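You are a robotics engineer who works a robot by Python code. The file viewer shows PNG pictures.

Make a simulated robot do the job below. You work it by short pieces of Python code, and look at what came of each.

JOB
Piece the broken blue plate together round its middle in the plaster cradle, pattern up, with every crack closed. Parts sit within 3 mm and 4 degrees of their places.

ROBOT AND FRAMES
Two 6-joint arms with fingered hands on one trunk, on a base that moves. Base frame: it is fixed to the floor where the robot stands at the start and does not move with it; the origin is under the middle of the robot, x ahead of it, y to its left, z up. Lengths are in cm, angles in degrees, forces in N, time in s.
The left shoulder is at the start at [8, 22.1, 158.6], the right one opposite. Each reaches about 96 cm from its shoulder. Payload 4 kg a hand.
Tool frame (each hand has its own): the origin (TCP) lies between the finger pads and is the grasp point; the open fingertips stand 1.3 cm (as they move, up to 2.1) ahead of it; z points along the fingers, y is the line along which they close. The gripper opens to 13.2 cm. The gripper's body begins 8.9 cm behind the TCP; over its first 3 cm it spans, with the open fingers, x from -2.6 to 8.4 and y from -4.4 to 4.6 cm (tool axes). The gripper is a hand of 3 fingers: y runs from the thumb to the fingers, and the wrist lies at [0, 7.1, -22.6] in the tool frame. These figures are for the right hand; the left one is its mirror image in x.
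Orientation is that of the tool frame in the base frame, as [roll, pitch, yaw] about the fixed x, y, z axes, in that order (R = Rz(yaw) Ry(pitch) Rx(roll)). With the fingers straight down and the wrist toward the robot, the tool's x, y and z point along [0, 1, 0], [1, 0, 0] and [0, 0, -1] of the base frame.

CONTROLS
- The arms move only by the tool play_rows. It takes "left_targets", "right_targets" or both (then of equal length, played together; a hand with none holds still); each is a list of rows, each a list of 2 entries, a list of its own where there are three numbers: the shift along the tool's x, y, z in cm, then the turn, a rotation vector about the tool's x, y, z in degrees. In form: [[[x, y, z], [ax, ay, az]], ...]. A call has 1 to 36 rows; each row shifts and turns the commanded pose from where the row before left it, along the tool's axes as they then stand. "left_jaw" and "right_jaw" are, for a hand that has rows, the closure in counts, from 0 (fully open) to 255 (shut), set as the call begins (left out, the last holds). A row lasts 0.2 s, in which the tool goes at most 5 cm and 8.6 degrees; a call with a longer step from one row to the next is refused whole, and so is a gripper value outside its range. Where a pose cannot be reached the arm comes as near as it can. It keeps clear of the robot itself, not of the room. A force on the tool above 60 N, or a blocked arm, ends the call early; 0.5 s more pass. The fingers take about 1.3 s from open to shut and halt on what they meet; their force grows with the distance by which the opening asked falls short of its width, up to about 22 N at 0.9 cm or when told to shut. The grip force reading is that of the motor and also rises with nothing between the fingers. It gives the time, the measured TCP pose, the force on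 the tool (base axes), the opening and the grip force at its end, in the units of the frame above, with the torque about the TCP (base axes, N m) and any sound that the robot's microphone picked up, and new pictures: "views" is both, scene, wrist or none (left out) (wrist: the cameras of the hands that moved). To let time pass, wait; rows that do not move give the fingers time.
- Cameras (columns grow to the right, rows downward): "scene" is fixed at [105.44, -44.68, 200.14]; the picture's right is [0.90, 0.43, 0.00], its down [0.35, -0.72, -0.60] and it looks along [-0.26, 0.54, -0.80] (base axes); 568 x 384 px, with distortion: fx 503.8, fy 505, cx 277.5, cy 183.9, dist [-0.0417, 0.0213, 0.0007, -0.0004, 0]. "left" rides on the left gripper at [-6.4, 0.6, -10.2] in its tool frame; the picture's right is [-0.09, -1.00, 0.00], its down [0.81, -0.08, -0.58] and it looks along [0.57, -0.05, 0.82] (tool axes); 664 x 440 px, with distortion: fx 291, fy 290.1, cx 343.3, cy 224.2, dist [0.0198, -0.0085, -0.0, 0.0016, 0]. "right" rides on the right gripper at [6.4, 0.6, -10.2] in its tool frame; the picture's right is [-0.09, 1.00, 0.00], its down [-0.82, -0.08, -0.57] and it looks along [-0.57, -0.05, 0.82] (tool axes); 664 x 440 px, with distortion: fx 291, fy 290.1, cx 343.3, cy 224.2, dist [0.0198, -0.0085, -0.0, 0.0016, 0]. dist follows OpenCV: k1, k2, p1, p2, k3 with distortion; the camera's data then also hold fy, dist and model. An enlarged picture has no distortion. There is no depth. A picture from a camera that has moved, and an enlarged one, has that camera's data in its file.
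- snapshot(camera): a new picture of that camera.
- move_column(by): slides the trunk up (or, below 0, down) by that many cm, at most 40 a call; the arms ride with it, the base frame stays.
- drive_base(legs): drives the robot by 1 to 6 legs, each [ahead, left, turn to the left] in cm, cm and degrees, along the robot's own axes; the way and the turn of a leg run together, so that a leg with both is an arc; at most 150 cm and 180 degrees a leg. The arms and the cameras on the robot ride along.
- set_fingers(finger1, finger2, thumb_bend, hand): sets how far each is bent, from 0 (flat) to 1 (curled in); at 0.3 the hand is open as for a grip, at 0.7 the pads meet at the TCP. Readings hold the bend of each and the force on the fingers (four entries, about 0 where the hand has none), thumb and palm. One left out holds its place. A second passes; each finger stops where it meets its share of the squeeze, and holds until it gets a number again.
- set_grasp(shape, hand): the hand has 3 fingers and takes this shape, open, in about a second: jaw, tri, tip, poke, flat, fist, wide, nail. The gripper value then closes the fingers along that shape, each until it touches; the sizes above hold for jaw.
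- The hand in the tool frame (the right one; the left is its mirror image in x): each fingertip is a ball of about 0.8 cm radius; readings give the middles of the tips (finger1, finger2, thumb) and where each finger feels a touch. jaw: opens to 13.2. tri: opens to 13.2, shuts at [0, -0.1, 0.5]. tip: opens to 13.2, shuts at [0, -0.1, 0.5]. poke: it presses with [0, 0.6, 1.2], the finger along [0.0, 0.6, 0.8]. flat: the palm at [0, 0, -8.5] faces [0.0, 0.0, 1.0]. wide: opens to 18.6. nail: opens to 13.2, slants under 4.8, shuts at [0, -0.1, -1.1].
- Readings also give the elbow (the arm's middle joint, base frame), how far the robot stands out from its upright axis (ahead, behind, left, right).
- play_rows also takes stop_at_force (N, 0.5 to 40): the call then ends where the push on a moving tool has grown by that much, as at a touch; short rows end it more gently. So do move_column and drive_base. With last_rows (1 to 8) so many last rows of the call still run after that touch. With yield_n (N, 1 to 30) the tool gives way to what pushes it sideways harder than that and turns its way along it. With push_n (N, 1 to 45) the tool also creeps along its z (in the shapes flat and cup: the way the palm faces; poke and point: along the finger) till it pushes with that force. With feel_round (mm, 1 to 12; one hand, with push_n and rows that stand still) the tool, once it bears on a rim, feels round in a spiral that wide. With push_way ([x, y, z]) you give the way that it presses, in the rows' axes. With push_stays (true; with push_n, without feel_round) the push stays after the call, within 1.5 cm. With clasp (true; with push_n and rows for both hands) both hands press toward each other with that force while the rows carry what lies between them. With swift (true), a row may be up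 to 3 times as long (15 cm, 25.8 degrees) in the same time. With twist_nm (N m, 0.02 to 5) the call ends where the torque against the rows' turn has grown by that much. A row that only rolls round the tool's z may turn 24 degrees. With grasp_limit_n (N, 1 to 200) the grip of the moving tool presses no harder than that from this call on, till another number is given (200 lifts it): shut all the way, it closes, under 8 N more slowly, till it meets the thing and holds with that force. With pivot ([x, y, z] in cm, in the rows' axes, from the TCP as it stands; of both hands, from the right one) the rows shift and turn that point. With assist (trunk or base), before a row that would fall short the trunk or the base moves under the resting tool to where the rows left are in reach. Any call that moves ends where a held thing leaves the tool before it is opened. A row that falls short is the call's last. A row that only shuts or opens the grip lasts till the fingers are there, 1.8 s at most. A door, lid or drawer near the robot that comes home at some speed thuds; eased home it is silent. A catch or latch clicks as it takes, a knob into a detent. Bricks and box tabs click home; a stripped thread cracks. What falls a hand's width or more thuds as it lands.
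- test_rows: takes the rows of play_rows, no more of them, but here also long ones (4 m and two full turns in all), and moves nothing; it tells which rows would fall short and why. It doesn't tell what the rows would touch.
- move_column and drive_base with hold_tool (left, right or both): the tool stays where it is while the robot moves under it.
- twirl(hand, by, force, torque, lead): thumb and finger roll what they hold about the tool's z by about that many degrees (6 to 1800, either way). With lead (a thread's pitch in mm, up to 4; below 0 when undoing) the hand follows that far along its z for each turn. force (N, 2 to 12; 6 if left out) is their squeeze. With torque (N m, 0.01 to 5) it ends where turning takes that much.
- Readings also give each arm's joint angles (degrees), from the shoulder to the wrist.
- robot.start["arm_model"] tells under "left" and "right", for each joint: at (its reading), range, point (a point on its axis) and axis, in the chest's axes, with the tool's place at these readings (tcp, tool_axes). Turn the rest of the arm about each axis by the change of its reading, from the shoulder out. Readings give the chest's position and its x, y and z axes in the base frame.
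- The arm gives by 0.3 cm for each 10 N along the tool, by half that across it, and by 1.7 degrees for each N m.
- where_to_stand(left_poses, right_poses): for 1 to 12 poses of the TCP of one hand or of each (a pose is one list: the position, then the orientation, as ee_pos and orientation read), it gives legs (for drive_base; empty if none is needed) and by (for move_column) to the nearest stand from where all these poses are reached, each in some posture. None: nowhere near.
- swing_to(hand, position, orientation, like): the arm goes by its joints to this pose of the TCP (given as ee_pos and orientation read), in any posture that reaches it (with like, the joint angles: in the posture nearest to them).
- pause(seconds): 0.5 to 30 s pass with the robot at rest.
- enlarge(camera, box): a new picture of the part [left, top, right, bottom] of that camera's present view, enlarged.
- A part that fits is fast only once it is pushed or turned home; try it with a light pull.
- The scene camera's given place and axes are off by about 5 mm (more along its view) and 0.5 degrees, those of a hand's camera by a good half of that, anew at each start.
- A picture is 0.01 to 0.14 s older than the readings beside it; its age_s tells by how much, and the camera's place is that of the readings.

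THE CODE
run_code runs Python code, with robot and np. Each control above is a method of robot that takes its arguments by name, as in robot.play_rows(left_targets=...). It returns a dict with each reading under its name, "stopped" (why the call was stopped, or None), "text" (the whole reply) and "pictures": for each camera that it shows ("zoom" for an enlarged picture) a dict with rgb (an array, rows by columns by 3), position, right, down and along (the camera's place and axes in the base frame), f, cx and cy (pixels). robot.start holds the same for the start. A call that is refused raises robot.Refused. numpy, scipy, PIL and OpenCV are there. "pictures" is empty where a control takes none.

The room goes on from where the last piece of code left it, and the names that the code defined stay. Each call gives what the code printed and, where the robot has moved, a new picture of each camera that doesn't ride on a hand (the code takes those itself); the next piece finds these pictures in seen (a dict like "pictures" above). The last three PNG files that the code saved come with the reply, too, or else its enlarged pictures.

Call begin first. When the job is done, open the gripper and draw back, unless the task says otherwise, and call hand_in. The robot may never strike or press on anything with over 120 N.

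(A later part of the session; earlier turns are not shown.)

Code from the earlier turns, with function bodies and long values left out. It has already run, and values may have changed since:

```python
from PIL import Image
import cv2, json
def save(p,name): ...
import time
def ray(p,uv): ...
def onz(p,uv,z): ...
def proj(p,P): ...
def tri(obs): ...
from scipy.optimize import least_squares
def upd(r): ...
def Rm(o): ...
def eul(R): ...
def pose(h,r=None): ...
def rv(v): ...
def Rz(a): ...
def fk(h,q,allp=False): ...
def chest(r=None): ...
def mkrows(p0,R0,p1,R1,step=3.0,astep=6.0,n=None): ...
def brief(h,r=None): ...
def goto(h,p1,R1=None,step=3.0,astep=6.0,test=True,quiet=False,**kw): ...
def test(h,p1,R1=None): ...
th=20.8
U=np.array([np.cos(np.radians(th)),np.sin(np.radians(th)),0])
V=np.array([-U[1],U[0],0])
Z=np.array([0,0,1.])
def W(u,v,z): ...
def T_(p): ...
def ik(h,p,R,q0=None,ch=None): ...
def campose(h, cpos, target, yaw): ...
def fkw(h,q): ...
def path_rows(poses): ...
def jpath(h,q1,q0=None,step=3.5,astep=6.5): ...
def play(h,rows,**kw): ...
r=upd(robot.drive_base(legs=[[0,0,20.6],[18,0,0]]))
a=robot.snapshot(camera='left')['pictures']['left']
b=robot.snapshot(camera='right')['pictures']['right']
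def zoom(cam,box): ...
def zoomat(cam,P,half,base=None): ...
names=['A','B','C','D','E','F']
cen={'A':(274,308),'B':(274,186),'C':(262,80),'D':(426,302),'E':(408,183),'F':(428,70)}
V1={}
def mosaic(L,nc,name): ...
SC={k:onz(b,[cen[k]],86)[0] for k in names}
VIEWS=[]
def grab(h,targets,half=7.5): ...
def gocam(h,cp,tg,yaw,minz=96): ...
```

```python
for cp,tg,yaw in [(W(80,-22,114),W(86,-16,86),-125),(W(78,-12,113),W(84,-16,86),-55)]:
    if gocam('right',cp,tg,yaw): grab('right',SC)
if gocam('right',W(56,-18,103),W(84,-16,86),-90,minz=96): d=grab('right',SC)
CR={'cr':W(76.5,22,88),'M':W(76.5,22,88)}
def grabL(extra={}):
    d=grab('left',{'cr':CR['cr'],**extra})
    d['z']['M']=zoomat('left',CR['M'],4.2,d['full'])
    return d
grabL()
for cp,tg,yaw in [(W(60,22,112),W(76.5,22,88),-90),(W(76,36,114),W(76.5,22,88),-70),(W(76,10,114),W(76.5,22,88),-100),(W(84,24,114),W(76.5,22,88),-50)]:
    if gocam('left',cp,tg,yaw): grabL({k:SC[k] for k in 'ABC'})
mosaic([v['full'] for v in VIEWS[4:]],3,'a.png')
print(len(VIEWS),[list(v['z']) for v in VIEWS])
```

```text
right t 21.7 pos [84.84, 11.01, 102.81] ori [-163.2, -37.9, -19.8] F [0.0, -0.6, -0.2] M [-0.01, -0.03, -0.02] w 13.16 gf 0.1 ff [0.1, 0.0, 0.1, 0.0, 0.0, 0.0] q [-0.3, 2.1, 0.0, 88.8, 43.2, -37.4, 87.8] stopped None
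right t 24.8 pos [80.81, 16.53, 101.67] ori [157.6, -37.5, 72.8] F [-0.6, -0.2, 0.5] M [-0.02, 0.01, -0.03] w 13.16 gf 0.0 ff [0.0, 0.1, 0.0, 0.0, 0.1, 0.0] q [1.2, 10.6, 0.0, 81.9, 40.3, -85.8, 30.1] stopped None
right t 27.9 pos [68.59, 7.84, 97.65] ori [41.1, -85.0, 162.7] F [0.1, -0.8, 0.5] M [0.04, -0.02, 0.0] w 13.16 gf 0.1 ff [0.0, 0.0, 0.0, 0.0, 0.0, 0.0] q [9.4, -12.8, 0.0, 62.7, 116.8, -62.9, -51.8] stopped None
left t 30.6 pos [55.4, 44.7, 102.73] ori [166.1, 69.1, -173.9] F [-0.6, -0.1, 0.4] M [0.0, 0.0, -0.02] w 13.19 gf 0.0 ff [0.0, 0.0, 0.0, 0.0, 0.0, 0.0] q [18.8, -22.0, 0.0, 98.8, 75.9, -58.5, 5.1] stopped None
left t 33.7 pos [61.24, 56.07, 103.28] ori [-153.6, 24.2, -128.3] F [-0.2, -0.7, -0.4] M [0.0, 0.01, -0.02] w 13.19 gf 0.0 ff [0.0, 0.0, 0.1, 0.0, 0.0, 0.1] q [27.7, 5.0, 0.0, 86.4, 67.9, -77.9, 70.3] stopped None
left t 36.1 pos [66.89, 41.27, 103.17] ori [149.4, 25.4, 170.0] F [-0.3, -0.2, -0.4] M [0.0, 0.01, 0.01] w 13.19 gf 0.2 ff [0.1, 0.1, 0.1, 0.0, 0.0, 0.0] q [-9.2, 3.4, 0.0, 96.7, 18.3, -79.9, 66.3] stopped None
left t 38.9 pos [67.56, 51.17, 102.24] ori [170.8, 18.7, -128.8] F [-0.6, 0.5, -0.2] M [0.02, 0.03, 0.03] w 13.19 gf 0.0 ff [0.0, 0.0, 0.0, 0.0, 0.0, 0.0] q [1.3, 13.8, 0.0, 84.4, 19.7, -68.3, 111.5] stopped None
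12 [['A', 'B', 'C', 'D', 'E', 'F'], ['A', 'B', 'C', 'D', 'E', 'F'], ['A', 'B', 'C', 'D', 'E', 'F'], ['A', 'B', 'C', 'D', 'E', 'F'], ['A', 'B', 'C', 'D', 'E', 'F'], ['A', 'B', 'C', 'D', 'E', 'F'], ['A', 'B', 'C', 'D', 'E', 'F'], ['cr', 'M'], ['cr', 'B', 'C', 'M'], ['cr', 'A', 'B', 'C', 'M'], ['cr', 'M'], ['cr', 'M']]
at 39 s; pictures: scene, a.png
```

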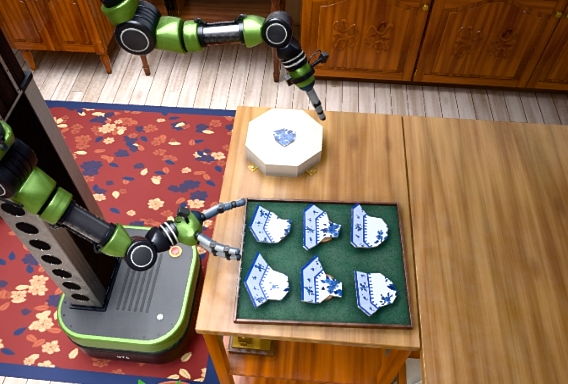

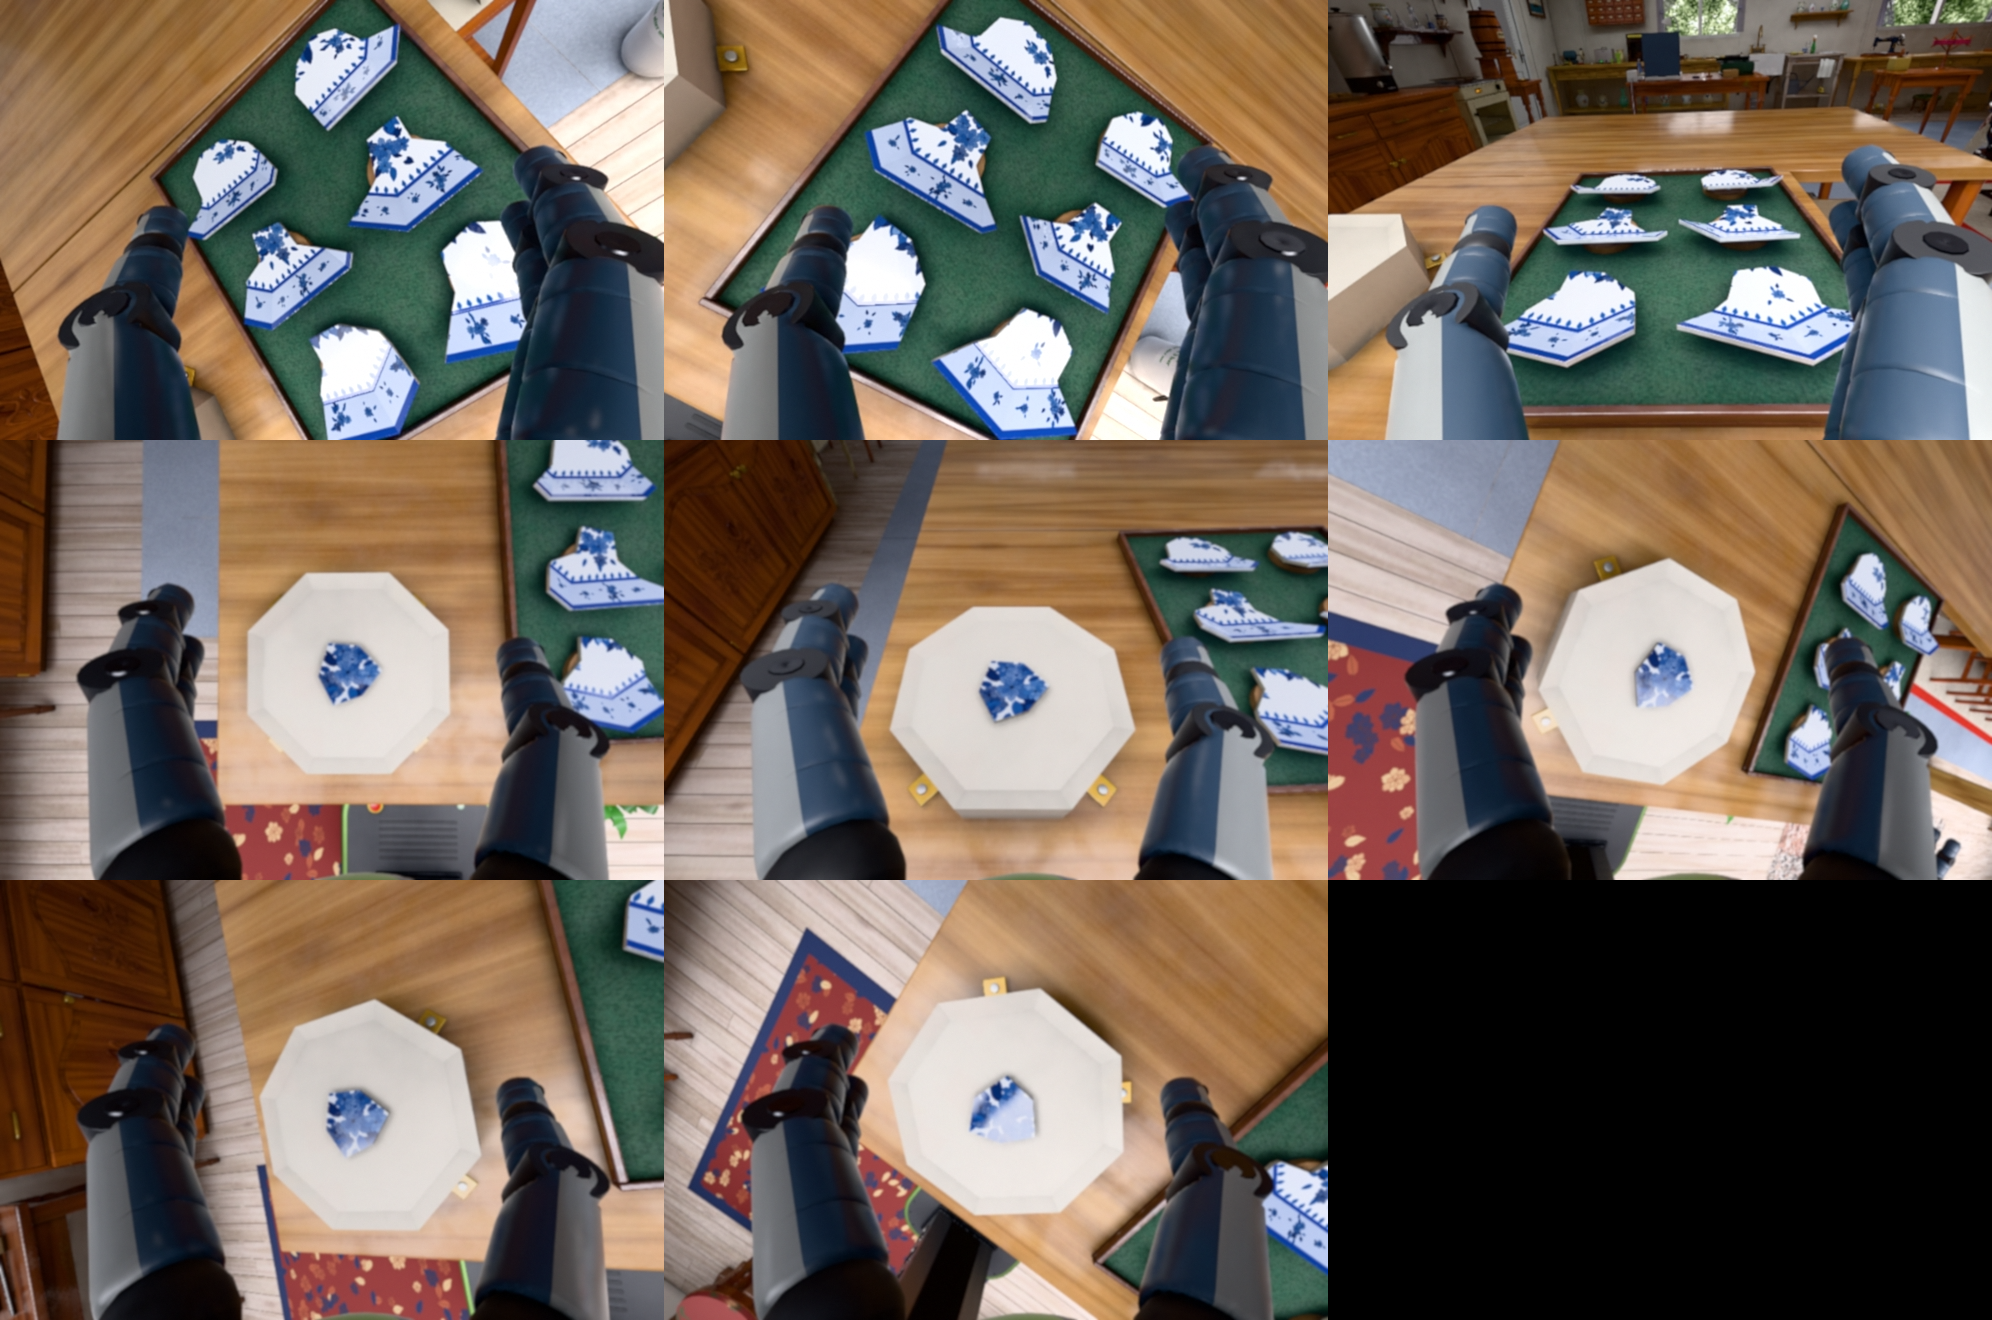

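```python
import pickle
sc=robot.snapshot(camera='scene')['pictures']['scene']
d={'h':'scene','full':sc,'z':{}}
for k in names: d['z'][k]=zoomat('scene',SC[k],7.5,sc)
d['z']['M']=zoomat('scene',CR['M'],7,sc);d['z']['cr']=zoomat('scene',CR['M'],13,sc)
VIEWS.append(d)
pickle.dump(VIEWS,open('views.pkl','wb'))
def ortho(p,c,half,res,z=None,ax=None):
    # picture: up=+U, right=-V
    n=int(2*half/res);g=(np.arange(n)-(n-1)/2)*res
    e1,e2=ax if ax is not None else (-V,-U)
    P=np.array(c)+g[None,:,None]*e1+g[:,None,None]*e2
    Q=P.reshape(-1,3)-p['position']
    if p.get('dist') is None:
        w=Q@p['along'];uv=np.stack([p['f']*(Q@p['right'])/w+p['cx'],p['f']*(Q@p['down'])/w+p['cy']],1)
    else: uv=proj(p,P.reshape(-1,3))
    uv=uv.reshape(n,n,2).astype(np.float32)
    return cv2.remap(p['rgb'],uv[...,0],uv[...,1],cv2.INTER_CUBIC),uv
sift=cv2.SIFT_create(contrastThreshold=0.02)
def feats(p,c,half=8,res=.025):
    im,uv=ortho(p,c,half,res)
    g=im[...,0].copy()
    hsv=im.astype(int);mask=((hsv[...,2]>hsv[...,1]-5)&(hsv[...,2]>hsv[...,0]-12)&(hsv[...,2]>45)).astype(np.uint8)
    mask=cv2.erode(cv2.morphologyEx(mask,cv2.MORPH_CLOSE,np.ones((9,9))),np.ones((9,9)))
    kp,de=sift.detectAndCompute(g,mask)
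    if de is None: return None
    xy=np.array([k.pt for k in kp],np.float32)
    pix=np.stack([cv2.remap(uv[...,i],xy[None,:,0],xy[None,:,1],cv2.INTER_LINEAR)[0] for i in (0,1)],1)
    return xy*res,pix,de
def tracks_for(k,c,half,vids):
    F={i:feats(VIEWS[i]['z'][k],c,half) for i in vids if k in VIEWS[i]['z']}
    F={i:f for i,f in F.items() if f is not None and len(f[0])>5}
    par={}
    def find(a):
        while par.setdefault(a,a)!=a:a=par[a]
        return a
    bf=cv2.BFMatcher()
    ks=list(F)
    for ii,i in enumerate(ks):
        for j in ks[ii+1:]:
            for m,n in bf.knnMatch(F[i][2],F[j][2],k=2):
                if m.distance<.7*n.distance and np.linalg.norm(F[i][0][m.queryIdx]-F[j][0][m.trainIdx])<4:
                    x,e=tri([(VIEWS[i]['z'][k],F[i][1][m.queryIdx]),(VIEWS[j]['z'][k],F[j][1][m.trainIdx])])
                    if max(e)<.6 and abs(x[2]-c[2])<4: par[find((i,m.queryIdx))]=find((j,m.trainIdx))
    G={}
    for a_ in list(par):G.setdefault(find(a_),[]).append(a_)
    out=[]
    for g in G.values():
        if len(g)>=3 and len({i for i,_ in g})==len(g): out.append((k,[(i,F[i][1][n]) for i,n in g]))
    return out
TR=[]
for k in names: TR+=tracks_for(k,SC[k]*[1,1,0]+[0,0,85],8,range(len(VIEWS)))
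TR+=tracks_for('M',W(76.5,22,87),4,range(len(VIEWS)))
from collections import Counter
print(Counter(k for k,_ in TR),Counter(i for _,t in TR for i,_ in t))
X=np.array([tri([(VIEWS[i]['z'][k],uv) for i,uv in t])[0] for k,t in TR])
for k in names+['M']:
    z=X[[kk==k for kk,_ in TR],2];print(k,np.percentile(z,[10,30,50,70,90]))
```

```text
Counter({'B': 526, 'E': 424, 'D': 337, 'C': 301, 'F': 288, 'A': 279, 'M': 235}) Counter({0: 1758, 4: 1574, 5: 1543, 2: 1502, 1: 1389, 3: 994, 12: 662, 6: 525, 8: 404, 9: 273, 7: 206, 10: 199, 11: 48})
A [84.49 85.08 85.42 85.68 85.91]
B [84.34 84.56 84.72 85.22 85.77]
C [83.75 84.39 84.66 85.06 85.68]
D [84.57 85.19 85.44 85.7  86.06]
E [84.3  84.48 84.74 85.27 85.71]
F [84.01 84.25 84.63 85.08 85.71]
M [87.02 87.14 87.16 87.19 87.29]
at 39 s; pictures: 117_zoom.png, 118_zoom.png, 119_zoom.png
```

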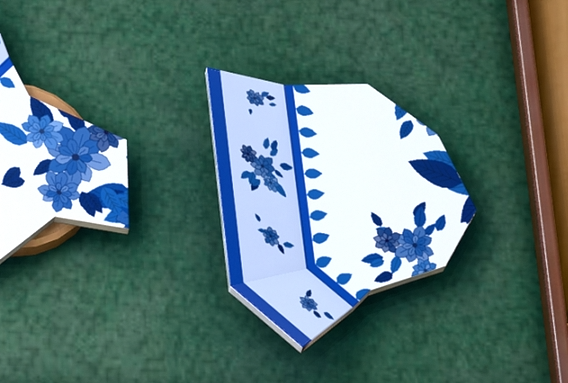

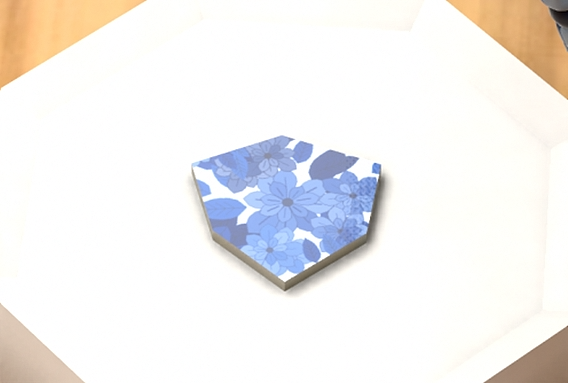

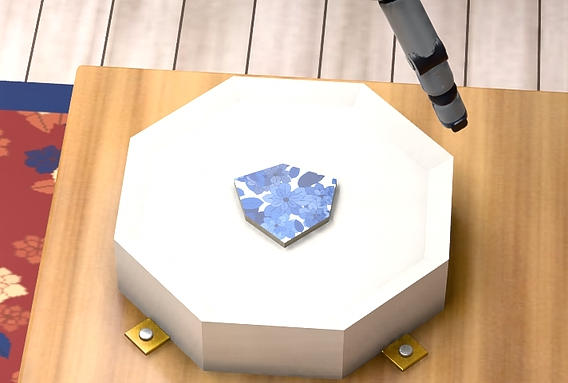

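```python
def Cof(p): 
    M=np.stack([p['right'],p['down'],p['along']],1);u_,s_,vt=np.linalg.svd(M);return u_@vt
def nrm(p,uv):
    uv=np.atleast_2d(uv);d=np.stack([(uv[:,0]-p['cx'])/p['f'],(uv[:,1]-p['cy'])/p['f'],np.ones(len(uv))],1);return d/np.linalg.norm(d,axis=1,keepdims=True)
for v in VIEWS[:2]: print([ (z['position'],z['along']) for z in list(v['z'].values())[:3]], v['full']['position'])
def setup(TR):
    ti=[];vi=[];dd=[]
    for n,(k,t) in enumerate(TR):
        for i,uv in t: ti.append(n);vi.append(i);dd.append(nrm(VIEWS[i]['z'][k],uv)[0])
    return np.array(ti),np.array(vi),np.array(dd)
HI={'right':0,'left':1,'scene':2}
def cams(x):
    O=[];Cs=[]
    for i,v in enumerate(VIEWS):
        C=Cof(v['full']);o=np.array(v['full']['position']);e=x[HI[v['h']]*6:][:6]+x[18+6*i:][:6]
        O.append(o+C@e[:3]);Cs.append(C@rv(e[3:]))
    return np.array(O),np.array(Cs)
def solvepts(x,ti,vi,dd,w):
    O,Cs=cams(x);D=np.einsum('nij,nj->ni',Cs[vi],dd);M=(np.eye(3)-D[:,:,None]*D[:,None,:])
    n=ti.max()+1;A=np.zeros((n,3,3));b=np.zeros((n,3));Mw=M*w[:,None,None]**2
    np.add.at(A,ti,Mw);np.add.at(b,ti,np.einsum('nij,nj->ni',Mw,O[vi]))
    X=np.linalg.solve(A+1e-9*np.eye(3),b[...,None])[...,0]
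    return X,np.einsum('nij,nj->ni',M,X[ti]-O[vi])
def BA(TR,x=None):
    ti,vi,dd=setup(TR);w=np.ones(len(ti))
    sig=np.r_[[.3]*3,[.3]*3,[.3]*3,[.3]*3,[.5]*3,[.5]*3,np.concatenate([([.05]*3+[.07]*3) if v['h']!='scene' else [1e-3]*6 for v in VIEWS])]
    if x is None or len(x)<len(sig): x=np.r_[x if x is not None else [],np.zeros(len(sig)-(0 if x is None else len(x)))]
    for it in range(5):
        f=lambda x:np.r_[(solvepts(x,ti,vi,dd,w)[1]*w[:,None]).ravel()/.03,x/sig]
        x=least_squares(f,x,max_nfev=4).x
        X,e=solvepts(x,ti,vi,dd,w);en=np.linalg.norm(e,axis=1);s=max(.012,2*np.median(en));w=1/np.sqrt(1+(en/s)**4)
        print(it,np.median(en))
    err=np.zeros(len(X));np.maximum.at(err,ti,en)
    return x,X,err
t0=time.time();xc,X,Xerr=BA(TR);print(time.time()-t0)
np.set_printoptions(precision=3)
print(xc.reshape(-1,6))
```

```text
[(array([ 81.06,  13.96, 118.51]), array([ 0.05,  0.02, -1.  ])), (array([ 81.06,  13.96, 118.51]), array([ 0.05,  0.02, -1.  ])), (array([ 81.06,  13.96, 118.51]), array([ 0.05,  0.02, -1.  ]))] [ 81.06  13.96 118.51]
[(array([ 94.57,  -0.3 , 114.23]), array([-0.16,  0.42, -0.89])), (array([ 94.57,  -0.3 , 114.23]), array([-0.16,  0.42, -0.89])), (array([ 94.57,  -0.3 , 114.23]), array([-0.16,  0.42, -0.89]))] [ 94.57  -0.3  114.23]
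0 0.007662926772889044
1 0.004195862197233652
2 0.003852808815774293
3 0.0037915172160637458
4 0.003781338576393943
9.801018476486206
[[ 0.037 -0.326  0.488  0.17  -0.123  0.272]
 [-0.368 -0.044 -0.262  0.013 -0.063  0.111]
 [ 0.069  0.039  0.987 -0.035 -0.586 -0.034]
 [ 0.055  0.082 -0.03  -0.011  0.012  0.04 ]
 [-0.052  0.011 -0.01   0.035 -0.029  0.146]
 [-0.079  0.064 -0.03  -0.115 -0.027 -0.127]
 [-0.001  0.115  0.005 -0.014 -0.027  0.005]
 [-0.002 -0.112  0.048  0.004 -0.042 -0.08 ]
 [ 0.119 -0.068  0.05   0.022  0.06   0.051]
 [-0.039 -0.102 -0.019  0.088  0.046 -0.021]
 [ 0.008  0.035 -0.015 -0.038  0.01   0.054]
 [-0.003 -0.012  0.021  0.011 -0.028 -0.013]
 [-0.022  0.038  0.008 -0.016  0.001  0.038]
 [ 0.04  -0.028 -0.004  0.015  0.048 -0.069]
 [-0.033 -0.033 -0.017  0.028 -0.035 -0.003]
 [ 0.     0.     0.    -0.    -0.    -0.   ]]
at 39 s; pictures: none, as the robot has not moved
```

```python
O,Cs=cams(xc)
def corr(p,o,C):
    q=dict(p);q['position']=o;q['right'],q['down'],q['along']=C.T;return q
CV=[{k:corr(z,O[i],Cs[i]) for k,z in {**v['z'],'full':v['full']}.items()} for i,v in enumerate(VIEWS)]
def fixcam(p,h):
    e=xc[HI[h]*6:][:6];C=Cof(p);return corr(p,np.array(p['position'])+C@e[:3],C@rv(e[3:]))
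rng=np.random.default_rng(0)
def ransac_plane(P,thr=.03,it=800):
    best=None
    for _ in range(it):
        s=P[rng.choice(len(P),3,replace=False)];n=np.cross(s[1]-s[0],s[2]-s[0])
        if np.linalg.norm(n)<1.0:continue
        n/=np.linalg.norm(n);m=np.abs((P-s[0])@n)<thr
        if best is None or m.sum()>best.sum():best=m
    if best is None: return None
    c=P[best].mean(0);n=np.linalg.svd(P[best]-c)[2][2];n*=np.sign(n[2]);return c,n,best
KT=np.array([k for k,_ in TR])
for k in names+['M']:
    P=T_(X[(KT==k)&(Xerr<.03)]);print(k,len(P))
    for j in range(3):
        if len(P)<15:break
        o=ransac_plane(P)
        if o is None:break
        c,n,m=o;print('   ',m.sum(),c,n,'slope %.2f az %.2f'%(np.degrees(np.arccos(n[2])),np.degrees(np.arctan2(n[1],n[0]))));P=P[~m]
```

```text
A 216
    101 [70.897 -5.523 85.356] [ 0.436 -0.091  0.895] slope 26.47 az -11.72
    64 [ 72.227 -11.885  85.211] [0.371 0.242 0.897] slope 26.27 az 33.16
    41 [75.821 -7.941 84.603] [-0.002 -0.001  1.   ] slope 0.11 az -163.37
B 455
    305 [89.215 -7.544 84.609] [-0.    -0.001  1.   ] slope 0.06 az -109.72
    111 [84.175 -8.774 85.407] [0.443 0.028 0.896] slope 26.32 az 3.56
    29 [85.196 -2.928 85.289] [ 0.326 -0.275  0.904] slope 25.26 az -40.16
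C 226
    130 [101.681  -8.137  84.618] [ 0.001 -0.     1.   ] slope 0.05 az -15.49
    75 [96.906 -6.525 85.331] [ 0.445 -0.005  0.896] slope 26.42 az -0.66
    10 [97.696 -1.335 85.326] [ 0.241 -0.336  0.911] slope 24.42 az -54.36
D 276
    116 [ 71.945 -21.352  85.327] [ 0.425 -0.123  0.897] slope 26.28 az -16.15
    110 [ 72.693 -28.391  85.296] [0.388 0.216 0.896] slope 26.34 az 29.11
    45 [ 76.288 -24.75   84.596] [0.002 0.002 1.   ] slope 0.16 az 45.71
E 357
    233 [ 89.664 -23.95   84.603] [ 0. -0.  1.] slope 0.03 az -42.02
    90 [ 84.914 -25.41   85.272] [0.444 0.035 0.895] slope 26.45 az 4.45
    28 [ 85.865 -19.611  85.395] [ 0.344 -0.301  0.889] slope 27.20 az -41.20
F 240
    162 [103.144 -25.403  84.613] [-0.    -0.001  1.   ] slope 0.05 az -122.20
    63 [ 98.209 -24.006  85.254] [0.437 0.043 0.898] slope 26.05 az 5.59
    12 [ 99.655 -29.495  85.392] [0.31  0.375 0.874] slope 29.10 az 50.42
M 213
    209 [75.952 22.192 87.121] [-0.     0.002  1.   ] slope 0.11 az 99.87
at 39 s; pictures: none, as the robot has not moved
```

```python
ZF=84.61;ZM=87.12;SL=np.tan(np.radians(26.4))
off={'C':(0,0),'F':(664,0),'B':(0,441),'E':(664,441),'A':(0,882),'D':(664,882)}
# o outer rim points, f fold pts, i inner crack vertices ; ordered counter-clockwise seen from above
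pk={'C':dict(o=[(109,293),(163,345),(504,346),(538,312)],i=[(498,166),(407,85),(312,77),(242,125),(229,218)],f=[(205,243),(229,268),(468,269),(512,217)]),
'F':dict(o=[(836,355),(1125,325),(1198,240)],i=[(1076,189),(1036,100),(961,63),(869,101),(809,181)],f=[(820,279),(1056,255),(1097,203)]),
'B':dict(o=[(101,750),(181,821),(528,797),(558,763)],i=[(406,634),(396,533),(286,509),(265,606),(171,634)],f=[(163,656),(237,718),(481,701)]),
'E':dict(o=[(788,694),(934,815),(1199,793)],i=[(1159,661),(1091,591),(1096,504),(981,507),(935,625)],f=[(889,652),(958,713),(1164,695)]),
'A':dict(o=[(144,1242),(375,1292),(510,1199)],i=[(482,1015),(380,932),(267,923),(264,1017),(200,1089)],f=[(193,1121),(367,1157),(492,1073)]),
'D':dict(o=[(741,1204),(1029,1291),(1240,1169)],i=[(1109,1069),(1108,967),(1020,914),(898,939),(869,1055)],f=[(828,1103),(998,1155),(1125,1082)])}
c1={k:corr(V1[k],O[0],Cs[0]) for k in names}
for k in names:
    f=T_(onz(c1[k],np.array(pk[k]['f'])-off[k],ZF))
    print(k,'fold',np.linalg.norm(np.diff(f,axis=0),axis=1),np.degrees(np.arctan2(*np.diff(f,axis=0)[:,[1,0]].T)))
    for zz in (86.2,):
        o=T_(onz(c1[k],np.array(pk[k]['o'])-off[k],zz));print('  outer',zz,np.linalg.norm(np.diff(o,axis=0),axis=1),np.degrees(np.arctan2(*np.diff(o,axis=0)[:,[1,0]].T)))
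    i=T_(onz(c1[k],np.array(pk[k]['i'])-off[k],ZF));print('  inner',np.linalg.norm(np.diff(i,axis=0),axis=1),np.degrees(np.arctan2(*np.diff(i,axis=0)[:,[1,0]].T)))
cM=corr(V1['M'],O[7],Cs[7]);cC=corr(V1['cr'],O[7],Cs[7])
Mv=T_(onz(cM,np.array([(882,55),(827,240),(910,400),(1069,346),(1180,207),(1053,68)])-(664,0),ZM))
print(Mv);dM=np.roll(Mv,-1,0)-Mv;print(np.linalg.norm(dM,axis=1),np.degrees(np.arctan2(dM[:,1],dM[:,0])))
ci=T_(onz(cC,[(262,52),(162,150),(162,290),(262,391),(403,391),(502,289),(501,149),(401,51)],ZM-.55));print(ci,ci.mean(0),np.linalg.norm(ci-ci.mean(0),axis=1)*np.cos(np.pi/8))
co=T_(onz(cC,[(247,19),(130,137),(129,304),(249,423),(416,423),(535,301),(532,134),(413,18)],ZM+.2));print(co,co.mean(0),np.linalg.norm(co-co.mean(0),axis=1)*np.cos(np.pi/8))
```

```text
A fold [5.675 4.762] [-101.604  -56.534]
  outer 86.2 [7.142 4.894] [-102.01   -56.049]
  inner [4.225 3.656 2.998 3.036] [ 51.079  85.291 178.913 138.405]
B fold [3.201 7.982] [-129.873  -86.221]
  outer 86.2 [ 3.359 10.754  1.404] [-131.228  -86.25   -41.507]
  inner [3.381 3.729 3.301 3.207] [  5.919  77.27  168.628 106.586]
C fold [1.179 7.912 2.282] [-136.512  -90.559  -39.468]
  outer 86.2 [ 2.42  10.708  1.521] [-134.083  -90.467  -44.434]
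  inner [4.147 3.194 2.841 3.214] [ 47.319  84.664 125.423 173.236]
D fold [5.632 4.685] [-106.995  -60.851]
  outer 86.2 [9.023 7.38 ] [-106.668  -60.881]
  inner [3.237 3.267 4.015 3.817] [ -0.871  58.538 101.325 165.157]
E fold [3.006 6.744] [-132.164  -85.207]
  outer 86.2 [5.873 8.214] [-130.115  -85.461]
  inner [3.182 2.913 3.789 4.227] [ 43.008  -4.429  91.245 158.283]
F fold [7.859 2.257] [-84.348 -38.336]
  outer 86.2 [9.132 3.623] [-84.234 -40.898]
  inner [3.329 2.802 3.358 3.421] [ 22.275  62.301 112.815 143.582]
[[78.134 24.225 87.12 ]
 [74.365 25.349 87.12 ]
 [71.12  23.666 87.12 ]
 [72.205 20.44  87.12 ]
 [75.015 18.172 87.12 ]
 [77.855 20.738 87.12 ]]
[3.933 3.656 3.404 3.611 3.827 3.498] [ 163.388 -152.584  -71.422  -38.896   42.091   85.421]
[[84.415 25.935 86.57 ]
 [78.802 31.652 86.57 ]
 [70.839 31.608 86.57 ]
 [65.166 25.93  86.57 ]
 [65.165 18.001 86.57 ]
 [70.861 12.385 86.57 ]
 [78.781 12.343 86.57 ]
 [84.427 17.976 86.57 ]] [74.807 21.979 86.57 ] [9.6   9.669 9.622 9.627 9.636 9.584 9.629 9.626]
[[86.072 26.694 87.32 ]
 [79.449 33.236 87.32 ]
 [70.16  33.224 87.32 ]
 [63.644 26.561 87.32 ]
 [63.648 17.398 87.32 ]
 [70.291 10.805 87.32 ]
 [79.52  10.84  87.32 ]
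 [86.069 17.388 87.32 ]] [74.857 22.018 87.32 ] [11.226 11.199 11.225 11.177 11.201 11.185 11.19  11.208]
at 39 s; pictures: none, as the robot has not moved
```

```python
AI=9.6
def R2(a): a=np.radians(a);return np.array([[np.cos(a),-np.sin(a)],[np.sin(a),np.cos(a)]])
N8=np.array([[np.cos(a),np.sin(a)] for a in np.radians(np.arange(8)*45.)])
def hgt(xy): return np.maximum(0,(np.atleast_2d(xy)@N8.T).max(1)-AI)*SL
def to_local(uv_,fr): return (np.atleast_2d(uv_)[:,:2]-fr[:2])@R2(fr[2])
def to_tab(xy,fr): return np.atleast_2d(xy)[:,:2]@R2(fr[2]).T+fr[:2]
def onsurf(p,uv,fr,z0):
    D=ray(p,uv);o=np.array(p['position']);z=np.full(len(D),z0)
    for _ in range(25):
        P=o+D*((z-o[2])/D[:,2])[:,None];z=.5*z+.5*(z0+hgt(to_local(T_(P),fr)))
    return T_(P)
FR={}
for k in names:
    f=T_(onz(c1[k],np.array(pk[k]['f'])-off[k],ZF))[:,:2]
    d=np.diff(f,axis=0);L=np.linalg.norm(d,axis=1);j=L.argmax();a=np.degrees(np.arctan2(d[j,1],d[j,0]))+90
    P=T_(X[(KT==k)&(Xerr<.03)])
    nn=R2(a)@[-1,0];cc=f[1];side=R2(a)@[0,1]
    c0=cc-nn*AI+side*(-1 if j==1 else 1)*AI*np.tan(np.pi/8)
    def res(fr): return np.r_[(to_local(f,fr)@N8.T).max(1)-AI,(ZF+hgt(to_local(P,fr))-P[:,2])*.5]
    s=least_squares(res,[*c0,a],loss='soft_l1',f_scale=.03);FR[k]=s.x;print(k,s.x,np.abs(s.fun).mean(),s.fun[:len(f)])
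OUT={}
for k in names:
    o=to_local(onsurf(c1[k],np.array(pk[k]['o'])-off[k],FR[k],ZF),FR[k]);i=to_local(onsurf(c1[k],np.array(pk[k]['i'])-off[k],FR[k],ZF),FR[k])
    f=to_local(onsurf(c1[k],np.array(pk[k]['f'])-off[k],FR[k],ZF),FR[k])
    OUT[k]=np.vstack([o,f[-1:],i,f[:1]]);print(k,'outer apothem',(o@N8.T).max(1))
PC=np.array([74.83,22.0,0.0])
Ml=to_local(Mv,PC);ROT={}
for k in names:
    sc_=[]
    for j in range(8):
        q=OUT[k]@R2(45*j).T;dm=np.linalg.norm(q[:,None]-Ml[None],axis=2).min(1);sc_.append(np.sort(dm)[:2].sum())
    ROT[k]=45*int(np.argmin(sc_));print(k,np.round(sc_,2),ROT[k])
from PIL import ImageDraw
def plotpolys(polys,name,S=32,half=15):
    im=Image.new('RGB',(2*S*half,2*S*half),'white');dr=ImageDraw.Draw(im)
    cols=['red','green','blue','orange','magenta','brown','black','gray','cyan']
    for n,(k,q) in enumerate(polys.items()):
        xy=[(S*(half-y),S*(half-x)) for x,y in q];dr.line(xy+xy[:1],fill=cols[n%9],width=1);dr.text(tuple(np.mean(xy,0)),k,fill=cols[n%9])
    im.save(name)
plotpolys({**{k:OUT[k]@R2(ROT[k]).T for k in names},'M':Ml},'a.png')
```

```text
A [ 81.93   -6.98  -11.616] 0.007039592639967041 [0.065 0.075 0.068]
B [95.345 -7.97   3.747] 0.004413546691788668 [0.108 0.031 0.03 ]
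C [107.948  -6.804  -0.561] 0.02080700463503743 [-0.012  0.054  0.054 -0.202]
D [ 82.721 -23.842 -16.181] 0.005886427775077449 [-0.036  0.044  0.017]
E [ 95.853 -25.137   4.44 ] 0.005064540781499958 [-0.028  0.056  0.015]
F [109.02  -22.719   5.663] 0.005019823346948324 [0.043 0.044 0.005]
A outer apothem [12.938 12.979 12.905]
B outer apothem [12.94  12.962 12.98  12.987]
C outer apothem [12.983 13.007 13.01  12.973]
D outer apothem [12.908 12.975 12.941]
E outer apothem [12.996 12.967 12.953]
F outer apothem [13.017 12.996 12.952]
A [2.56 0.24 2.52 3.65 1.57 1.48 2.41 3.27] 45
B [2.21 3.1  2.76 1.45 1.67 3.83 2.62 0.25] 315
C [1.49 1.85 3.42 1.95 0.47 2.56 3.2  1.41] 180
D [2.08 1.5  1.94 3.75 2.3  0.15 2.56 3.04] 225
E [1.88 3.63 2.55 0.21 2.44 3.59 1.7  1.36] 135
F [0.24 2.34 3.57 1.83 1.58 2.1  3.39 2.21] 0
at 39 s; pictures: a.png
```

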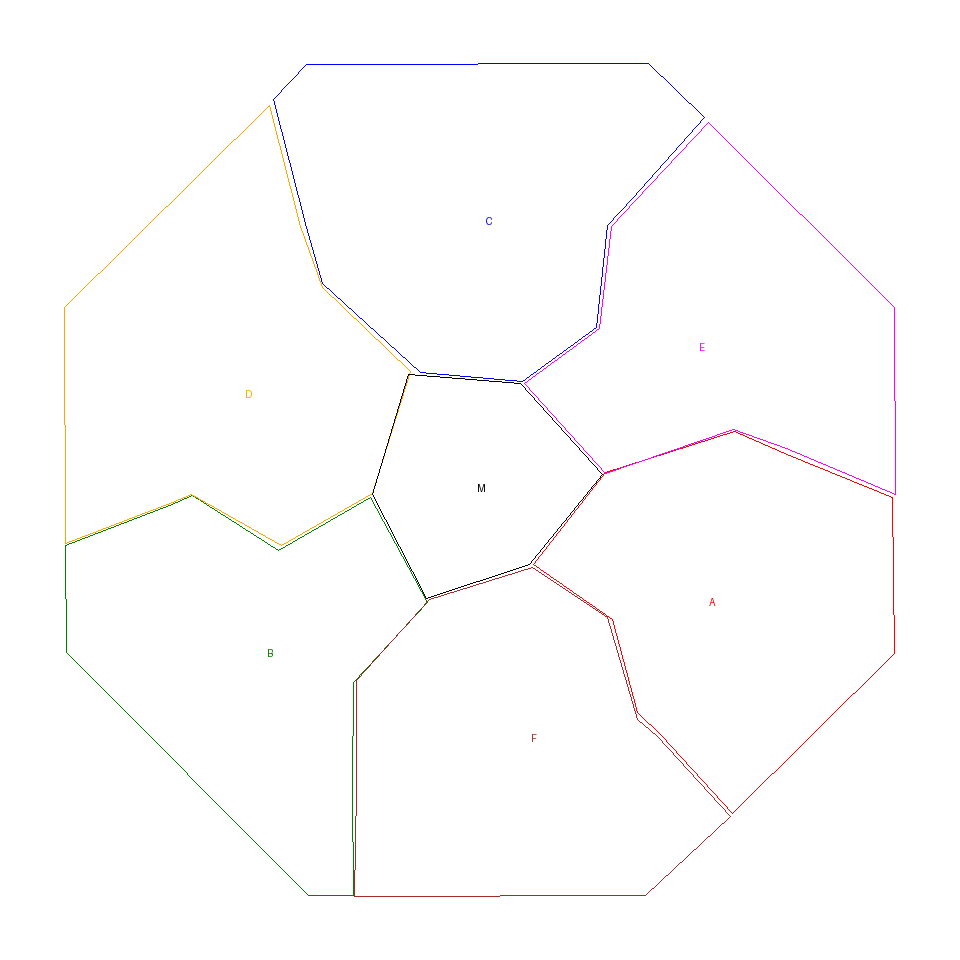

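```python
def toolR(az,tilt=26.4):
    # fingers point along table-frame azimuth az, down by tilt; finger side up
    d=np.cos(np.radians(az))*U+np.sin(np.radians(az))*V;t=np.radians(tilt)
    z=d*np.cos(t)-Z*np.sin(t);y=d*np.sin(t)+Z*np.cos(t);return np.stack([np.cross(y,z),y,z],1)
def centroid(q):
    x,y=q.T;cr=x*np.roll(y,-1)-np.roll(x,-1)*y;A=cr.sum()/2;return np.array([((x+np.roll(x,-1))*cr).sum(),((y+np.roll(y,-1))*cr).sum()])/(6*A),A
for k in names:
    c,A=centroid(OUT[k]);print(k,'area %.0f'%A,'centroid',c)
    no=len(pk[k]['o'])
    for j in range(no-1):
        p,q=OUT[k][j],OUT[k][j+1];m=(p+q)/2;s=int((N8@m).argmax());n=N8[s];t=np.array([-n[1],n[0]])
        print('    side',s*45,'from %.1f to %.1f'%(p@t,q@t),'com lateral %.1f depth %.1f'%(c@t,12.1-c@n),'tray az %.0f'%((s*45+180+FR[k][2]+180)%360-180),'cradle az',(s*45+180+ROT[k]+180)%360-180)
def chestat(u,v,hd,dz=0): return (W(u,v,159+dz)+Rz(th+hd)@[.4,0,0],Rz(th+hd))
def ikm(h,p,R,ch):
    out=[]
    for q0 in ([0,10,0,80,0,-60,0],[0,10,0,80,40,-60,90],[0,10,0,80,-40,-60,-90],[0,10,0,80,0,-60,150],[0,10,0,80,0,-60,-150],[0,10,0,80,0,40,0]):
        q,e,m=ik(h,p,R,q0,ch)
        if e<.05 and not any(np.abs(q-o[0]).max()<2 for o in out): out.append((q,m))
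    return out
np.set_printoptions(precision=1)
for h in ('right','left'):
  for az in range(-180,180,45):
    p=W(74.83-12*np.cos(np.radians(az)),22-12*np.sin(np.radians(az)),88.2)
    for dz in (0,-15):
        print(h,az,dz,[(q,round(m)) for q,m in ikm(h,p,toolR(az),chestat(22,22 if h=='left' else 22,0,dz))])
np.set_printoptions(precision=3)
mosaic([VIEWS[6]['z']['B'],VIEWS[6]['z']['E'],VIEWS[9]['z']['B'],VIEWS[9]['z']['A']],2,'a.png')
```

```text
A area 82 centroid [-8.252 -3.046]
    side 180 from -1.8 to 5.3 com lateral 3.0 depth 3.8 tray az -12 cradle az 45
    side 225 from -5.4 to -0.5 com lateral -3.7 depth 4.1 tray az 33 cradle az 90
B area 83 centroid [-9.179  1.142]
    side 135 from 2.0 to 5.4 com lateral 5.7 depth 4.8 tray az -41 cradle az -90
    side 180 from -5.3 to 5.4 com lateral -1.1 depth 2.9 tray az 4 cradle az -45
    side 225 from -5.4 to -4.0 com lateral -7.3 depth 6.4 tray az 49 cradle az 0
C area 94 centroid [-8.82  -0.191]
    side 135 from 3.1 to 5.5 com lateral 6.4 depth 6.0 tray az -46 cradle az 135
    side 180 from -5.3 to 5.4 com lateral 0.2 depth 3.3 tray az -1 cradle az -180
    side 225 from -5.4 to -3.8 com lateral -6.1 depth 5.7 tray az 44 cradle az -135
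D area 92 centroid [-8.192 -3.138]
    side 180 from -3.6 to 5.4 com lateral 3.1 depth 3.9 tray az -16 cradle az -135
    side 225 from -5.4 to 2.0 com lateral -3.6 depth 4.1 tray az 29 cradle az -90
E area 78 centroid [-8.819  2.202]
    side 135 from -0.5 to 5.4 com lateral 4.7 depth 4.3 tray az -41 cradle az 90
    side 180 from -5.3 to 2.9 com lateral -2.2 depth 3.3 tray az 4 cradle az 135
F area 87 centroid [-8.65  -1.077]
    side 180 from -3.9 to 5.2 com lateral 1.1 depth 3.4 tray az 6 cradle az 0
    side 225 from -5.5 to -1.9 com lateral -5.4 depth 5.2 tray az 51 cradle az 45
right -180 0 []
right -180 -15 []
right -135 0 []
right -135 -15 []
right -90 0 []
right -90 -15 []
right -45 0 []
right -45 -15 [(array([-60.5,  17.8,   0. ,  70.8, -22.7, -95. , 104.7]), 20), (array([-60.5,  17.8,   0. ,  70.7, 157.3,  95. , -75.3]), 7)]
right 0 0 [(array([-54.8, -10.3,   0. ,  77.9, -23.1, -55.9,  65.9]), 52), (array([ -54.8,  -10.3,    0. ,   77.9,  156.9,   55.9, -114.1]), 7)]
right 0 -15 [(array([-54.8, -16.6,   0. , 109.5, -19.3, -79.5,  56. ]), 36)]
right 45 0 [(array([ -4. , -14.6,   0. ,  81.6,  19.8, -50.7, -51.4]), 51)]
right 45 -15 [(array([ -4.1, -21.2,   0. , 112.9,  15.7, -74.2, -42.9]), 34)]
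right 90 0 [(array([   8.7,   22.8,    0. ,   35.7,   25.8,  -64.9, -111. ]), 34), (array([   8.7,   22.9,    0. ,   35.7, -154.2,   64.9,   68.9]), 10)]
right 90 -15 [(array([  8.6,  11.2,   0. ,  79.9,  23.3, -94.6, -97.4]), 20), (array([   8.7,   11.2,    0. ,   79.9, -156.7,   94.6,   82.6]), 7)]
right 135 0 []
right 135 -15 []
left -180 0 []
left -180 -15 []
left -135 0 []
left -135 -15 []
left -90 0 [(array([   9.1,   23.2,    0. ,   34.9,   26. ,  -64.7, -111.6]), 33), (array([   9.1,   23.2,    0. ,   34.9, -154. ,   64.7,   68.3]), 10)]
left -90 -15 [(array([  9.1,  11.3,   0. ,  79.6,  23.4, -94.6, -97.9]), 20), (array([   9.1,   11.4,    0. ,   79.6, -156.6,   94.7,   82.1]), 7)]
left -45 0 [(array([ -3.3, -14.5,   0. ,  81.4,  20.2, -50.8, -52.4]), 51)]
left -45 -15 [(array([ -3.2, -21.2,   0. , 112.8,  16.2, -74.3, -43.8]), 34)]
left 0 0 [(array([-54.4, -10.7,   0. ,  78.2, -23. , -55.6,  65.6]), 53)]
left 0 -15 [(array([-54.3, -17.1,   0. , 109.8, -19.1, -79.1,  55.7]), 36)]
left 45 0 []
left 45 -15 [(array([-60.3,  17.3,   0. ,  71.7, -22.6, -95.1, 104.5]), 20), (array([-60.3,  17.3,   0. ,  71.7, 157.4,  95.1, -75.5]), 7)]
left 90 0 []
left 90 -15 []
left 135 0 []
left 135 -15 []
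at 39 s; pictures: a.png
```

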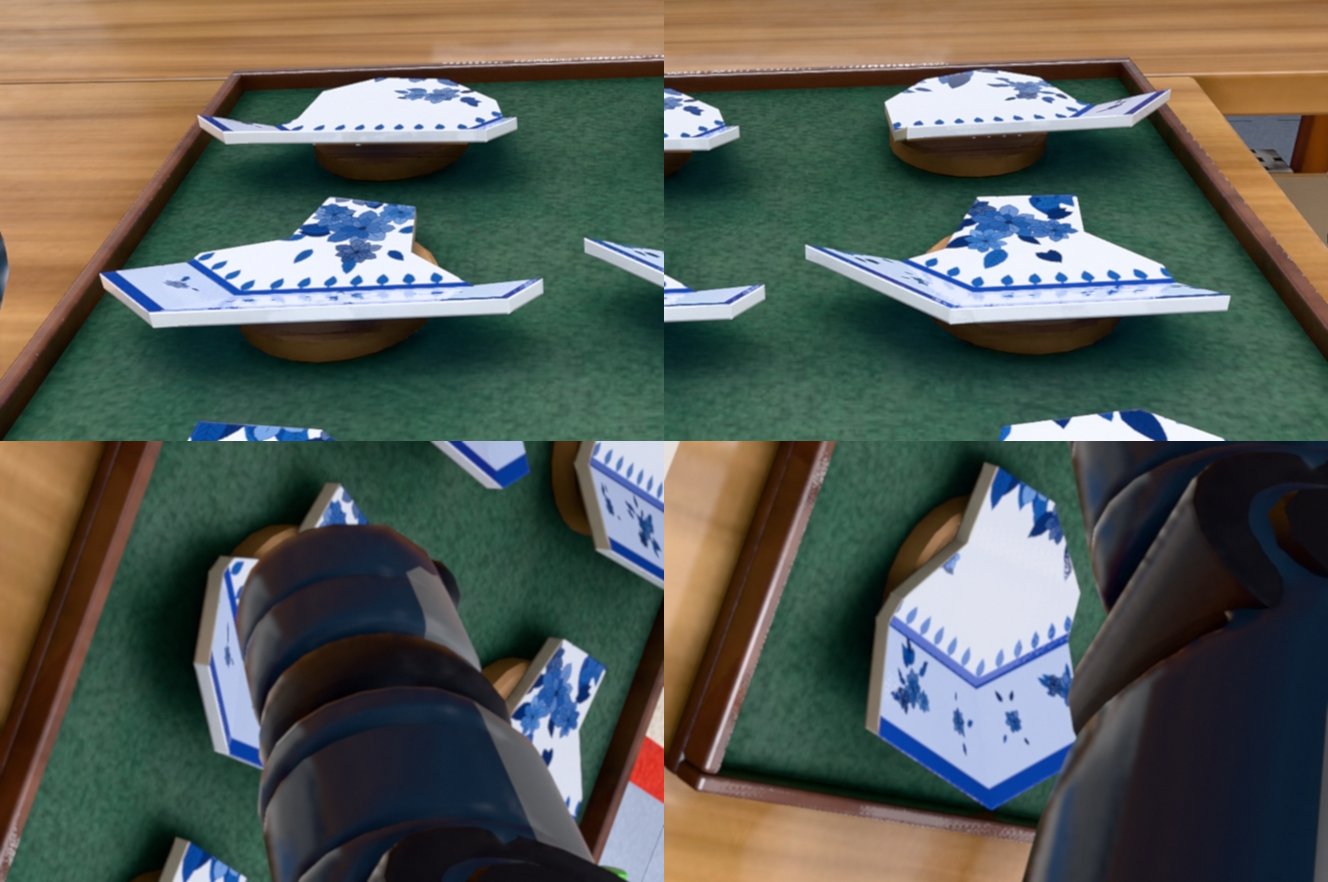

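```python
def sweep(pa,pb,u,v,zs,half=1.0,res=.04):
    out=[]
    for z in zs:
        a=ortho(pa,W(u,v,z),half,res)[0].astype(float).sum(2);b=ortho(pb,W(u,v,z),half,res)[0].astype(float).sum(2)
        a=cv2.GaussianBlur(a,(0,0),1)-cv2.GaussianBlur(a,(0,0),6);b=cv2.GaussianBlur(b,(0,0),1)-cv2.GaussianBlur(b,(0,0),6)
        out.append((a*b).sum()/np.sqrt((a*a).sum()*(b*b).sum()+1e-9))
    i=np.argmax(out);return round(zs[i],2),round(out[i],2)
zs=np.arange(80,84,.05)
print('felt',sweep(CV[0]['B'],CV[2]['B'],91,-14,zs),sweep(CV[0]['E'],CV[1]['E'],92,-30,zs),sweep(CV[0]['A'],CV[3]['A'],79,-14,zs))
print('table',sweep(CV[7]['cr'],CV[8]['cr'],86,9,zs,2),sweep(CV[7]['cr'],CV[9]['cr'],86,34,zs,2))
o1=ortho(CV[0]['full'],W(88,-16,83),26,.05)[0];o2=ortho(CV[12]['full'],W(88,-16,83),26,.05)[0]
mosaic([o1,o2],2,'a.png')
mosaic([VIEWS[6]['z']['A'],VIEWS[6]['z']['D'],VIEWS[3]['z']['A'],VIEWS[3]['z']['D']],2,'b.png')
```

```text
felt (np.float64(82.85), np.float64(0.99)) (np.float64(82.85), np.float64(0.99)) (np.float64(82.85), np.float64(0.99))
table (np.float64(82.1), np.float64(0.24)) (np.float64(83.5), np.float64(0.05))
at 39 s; pictures: b.png
```

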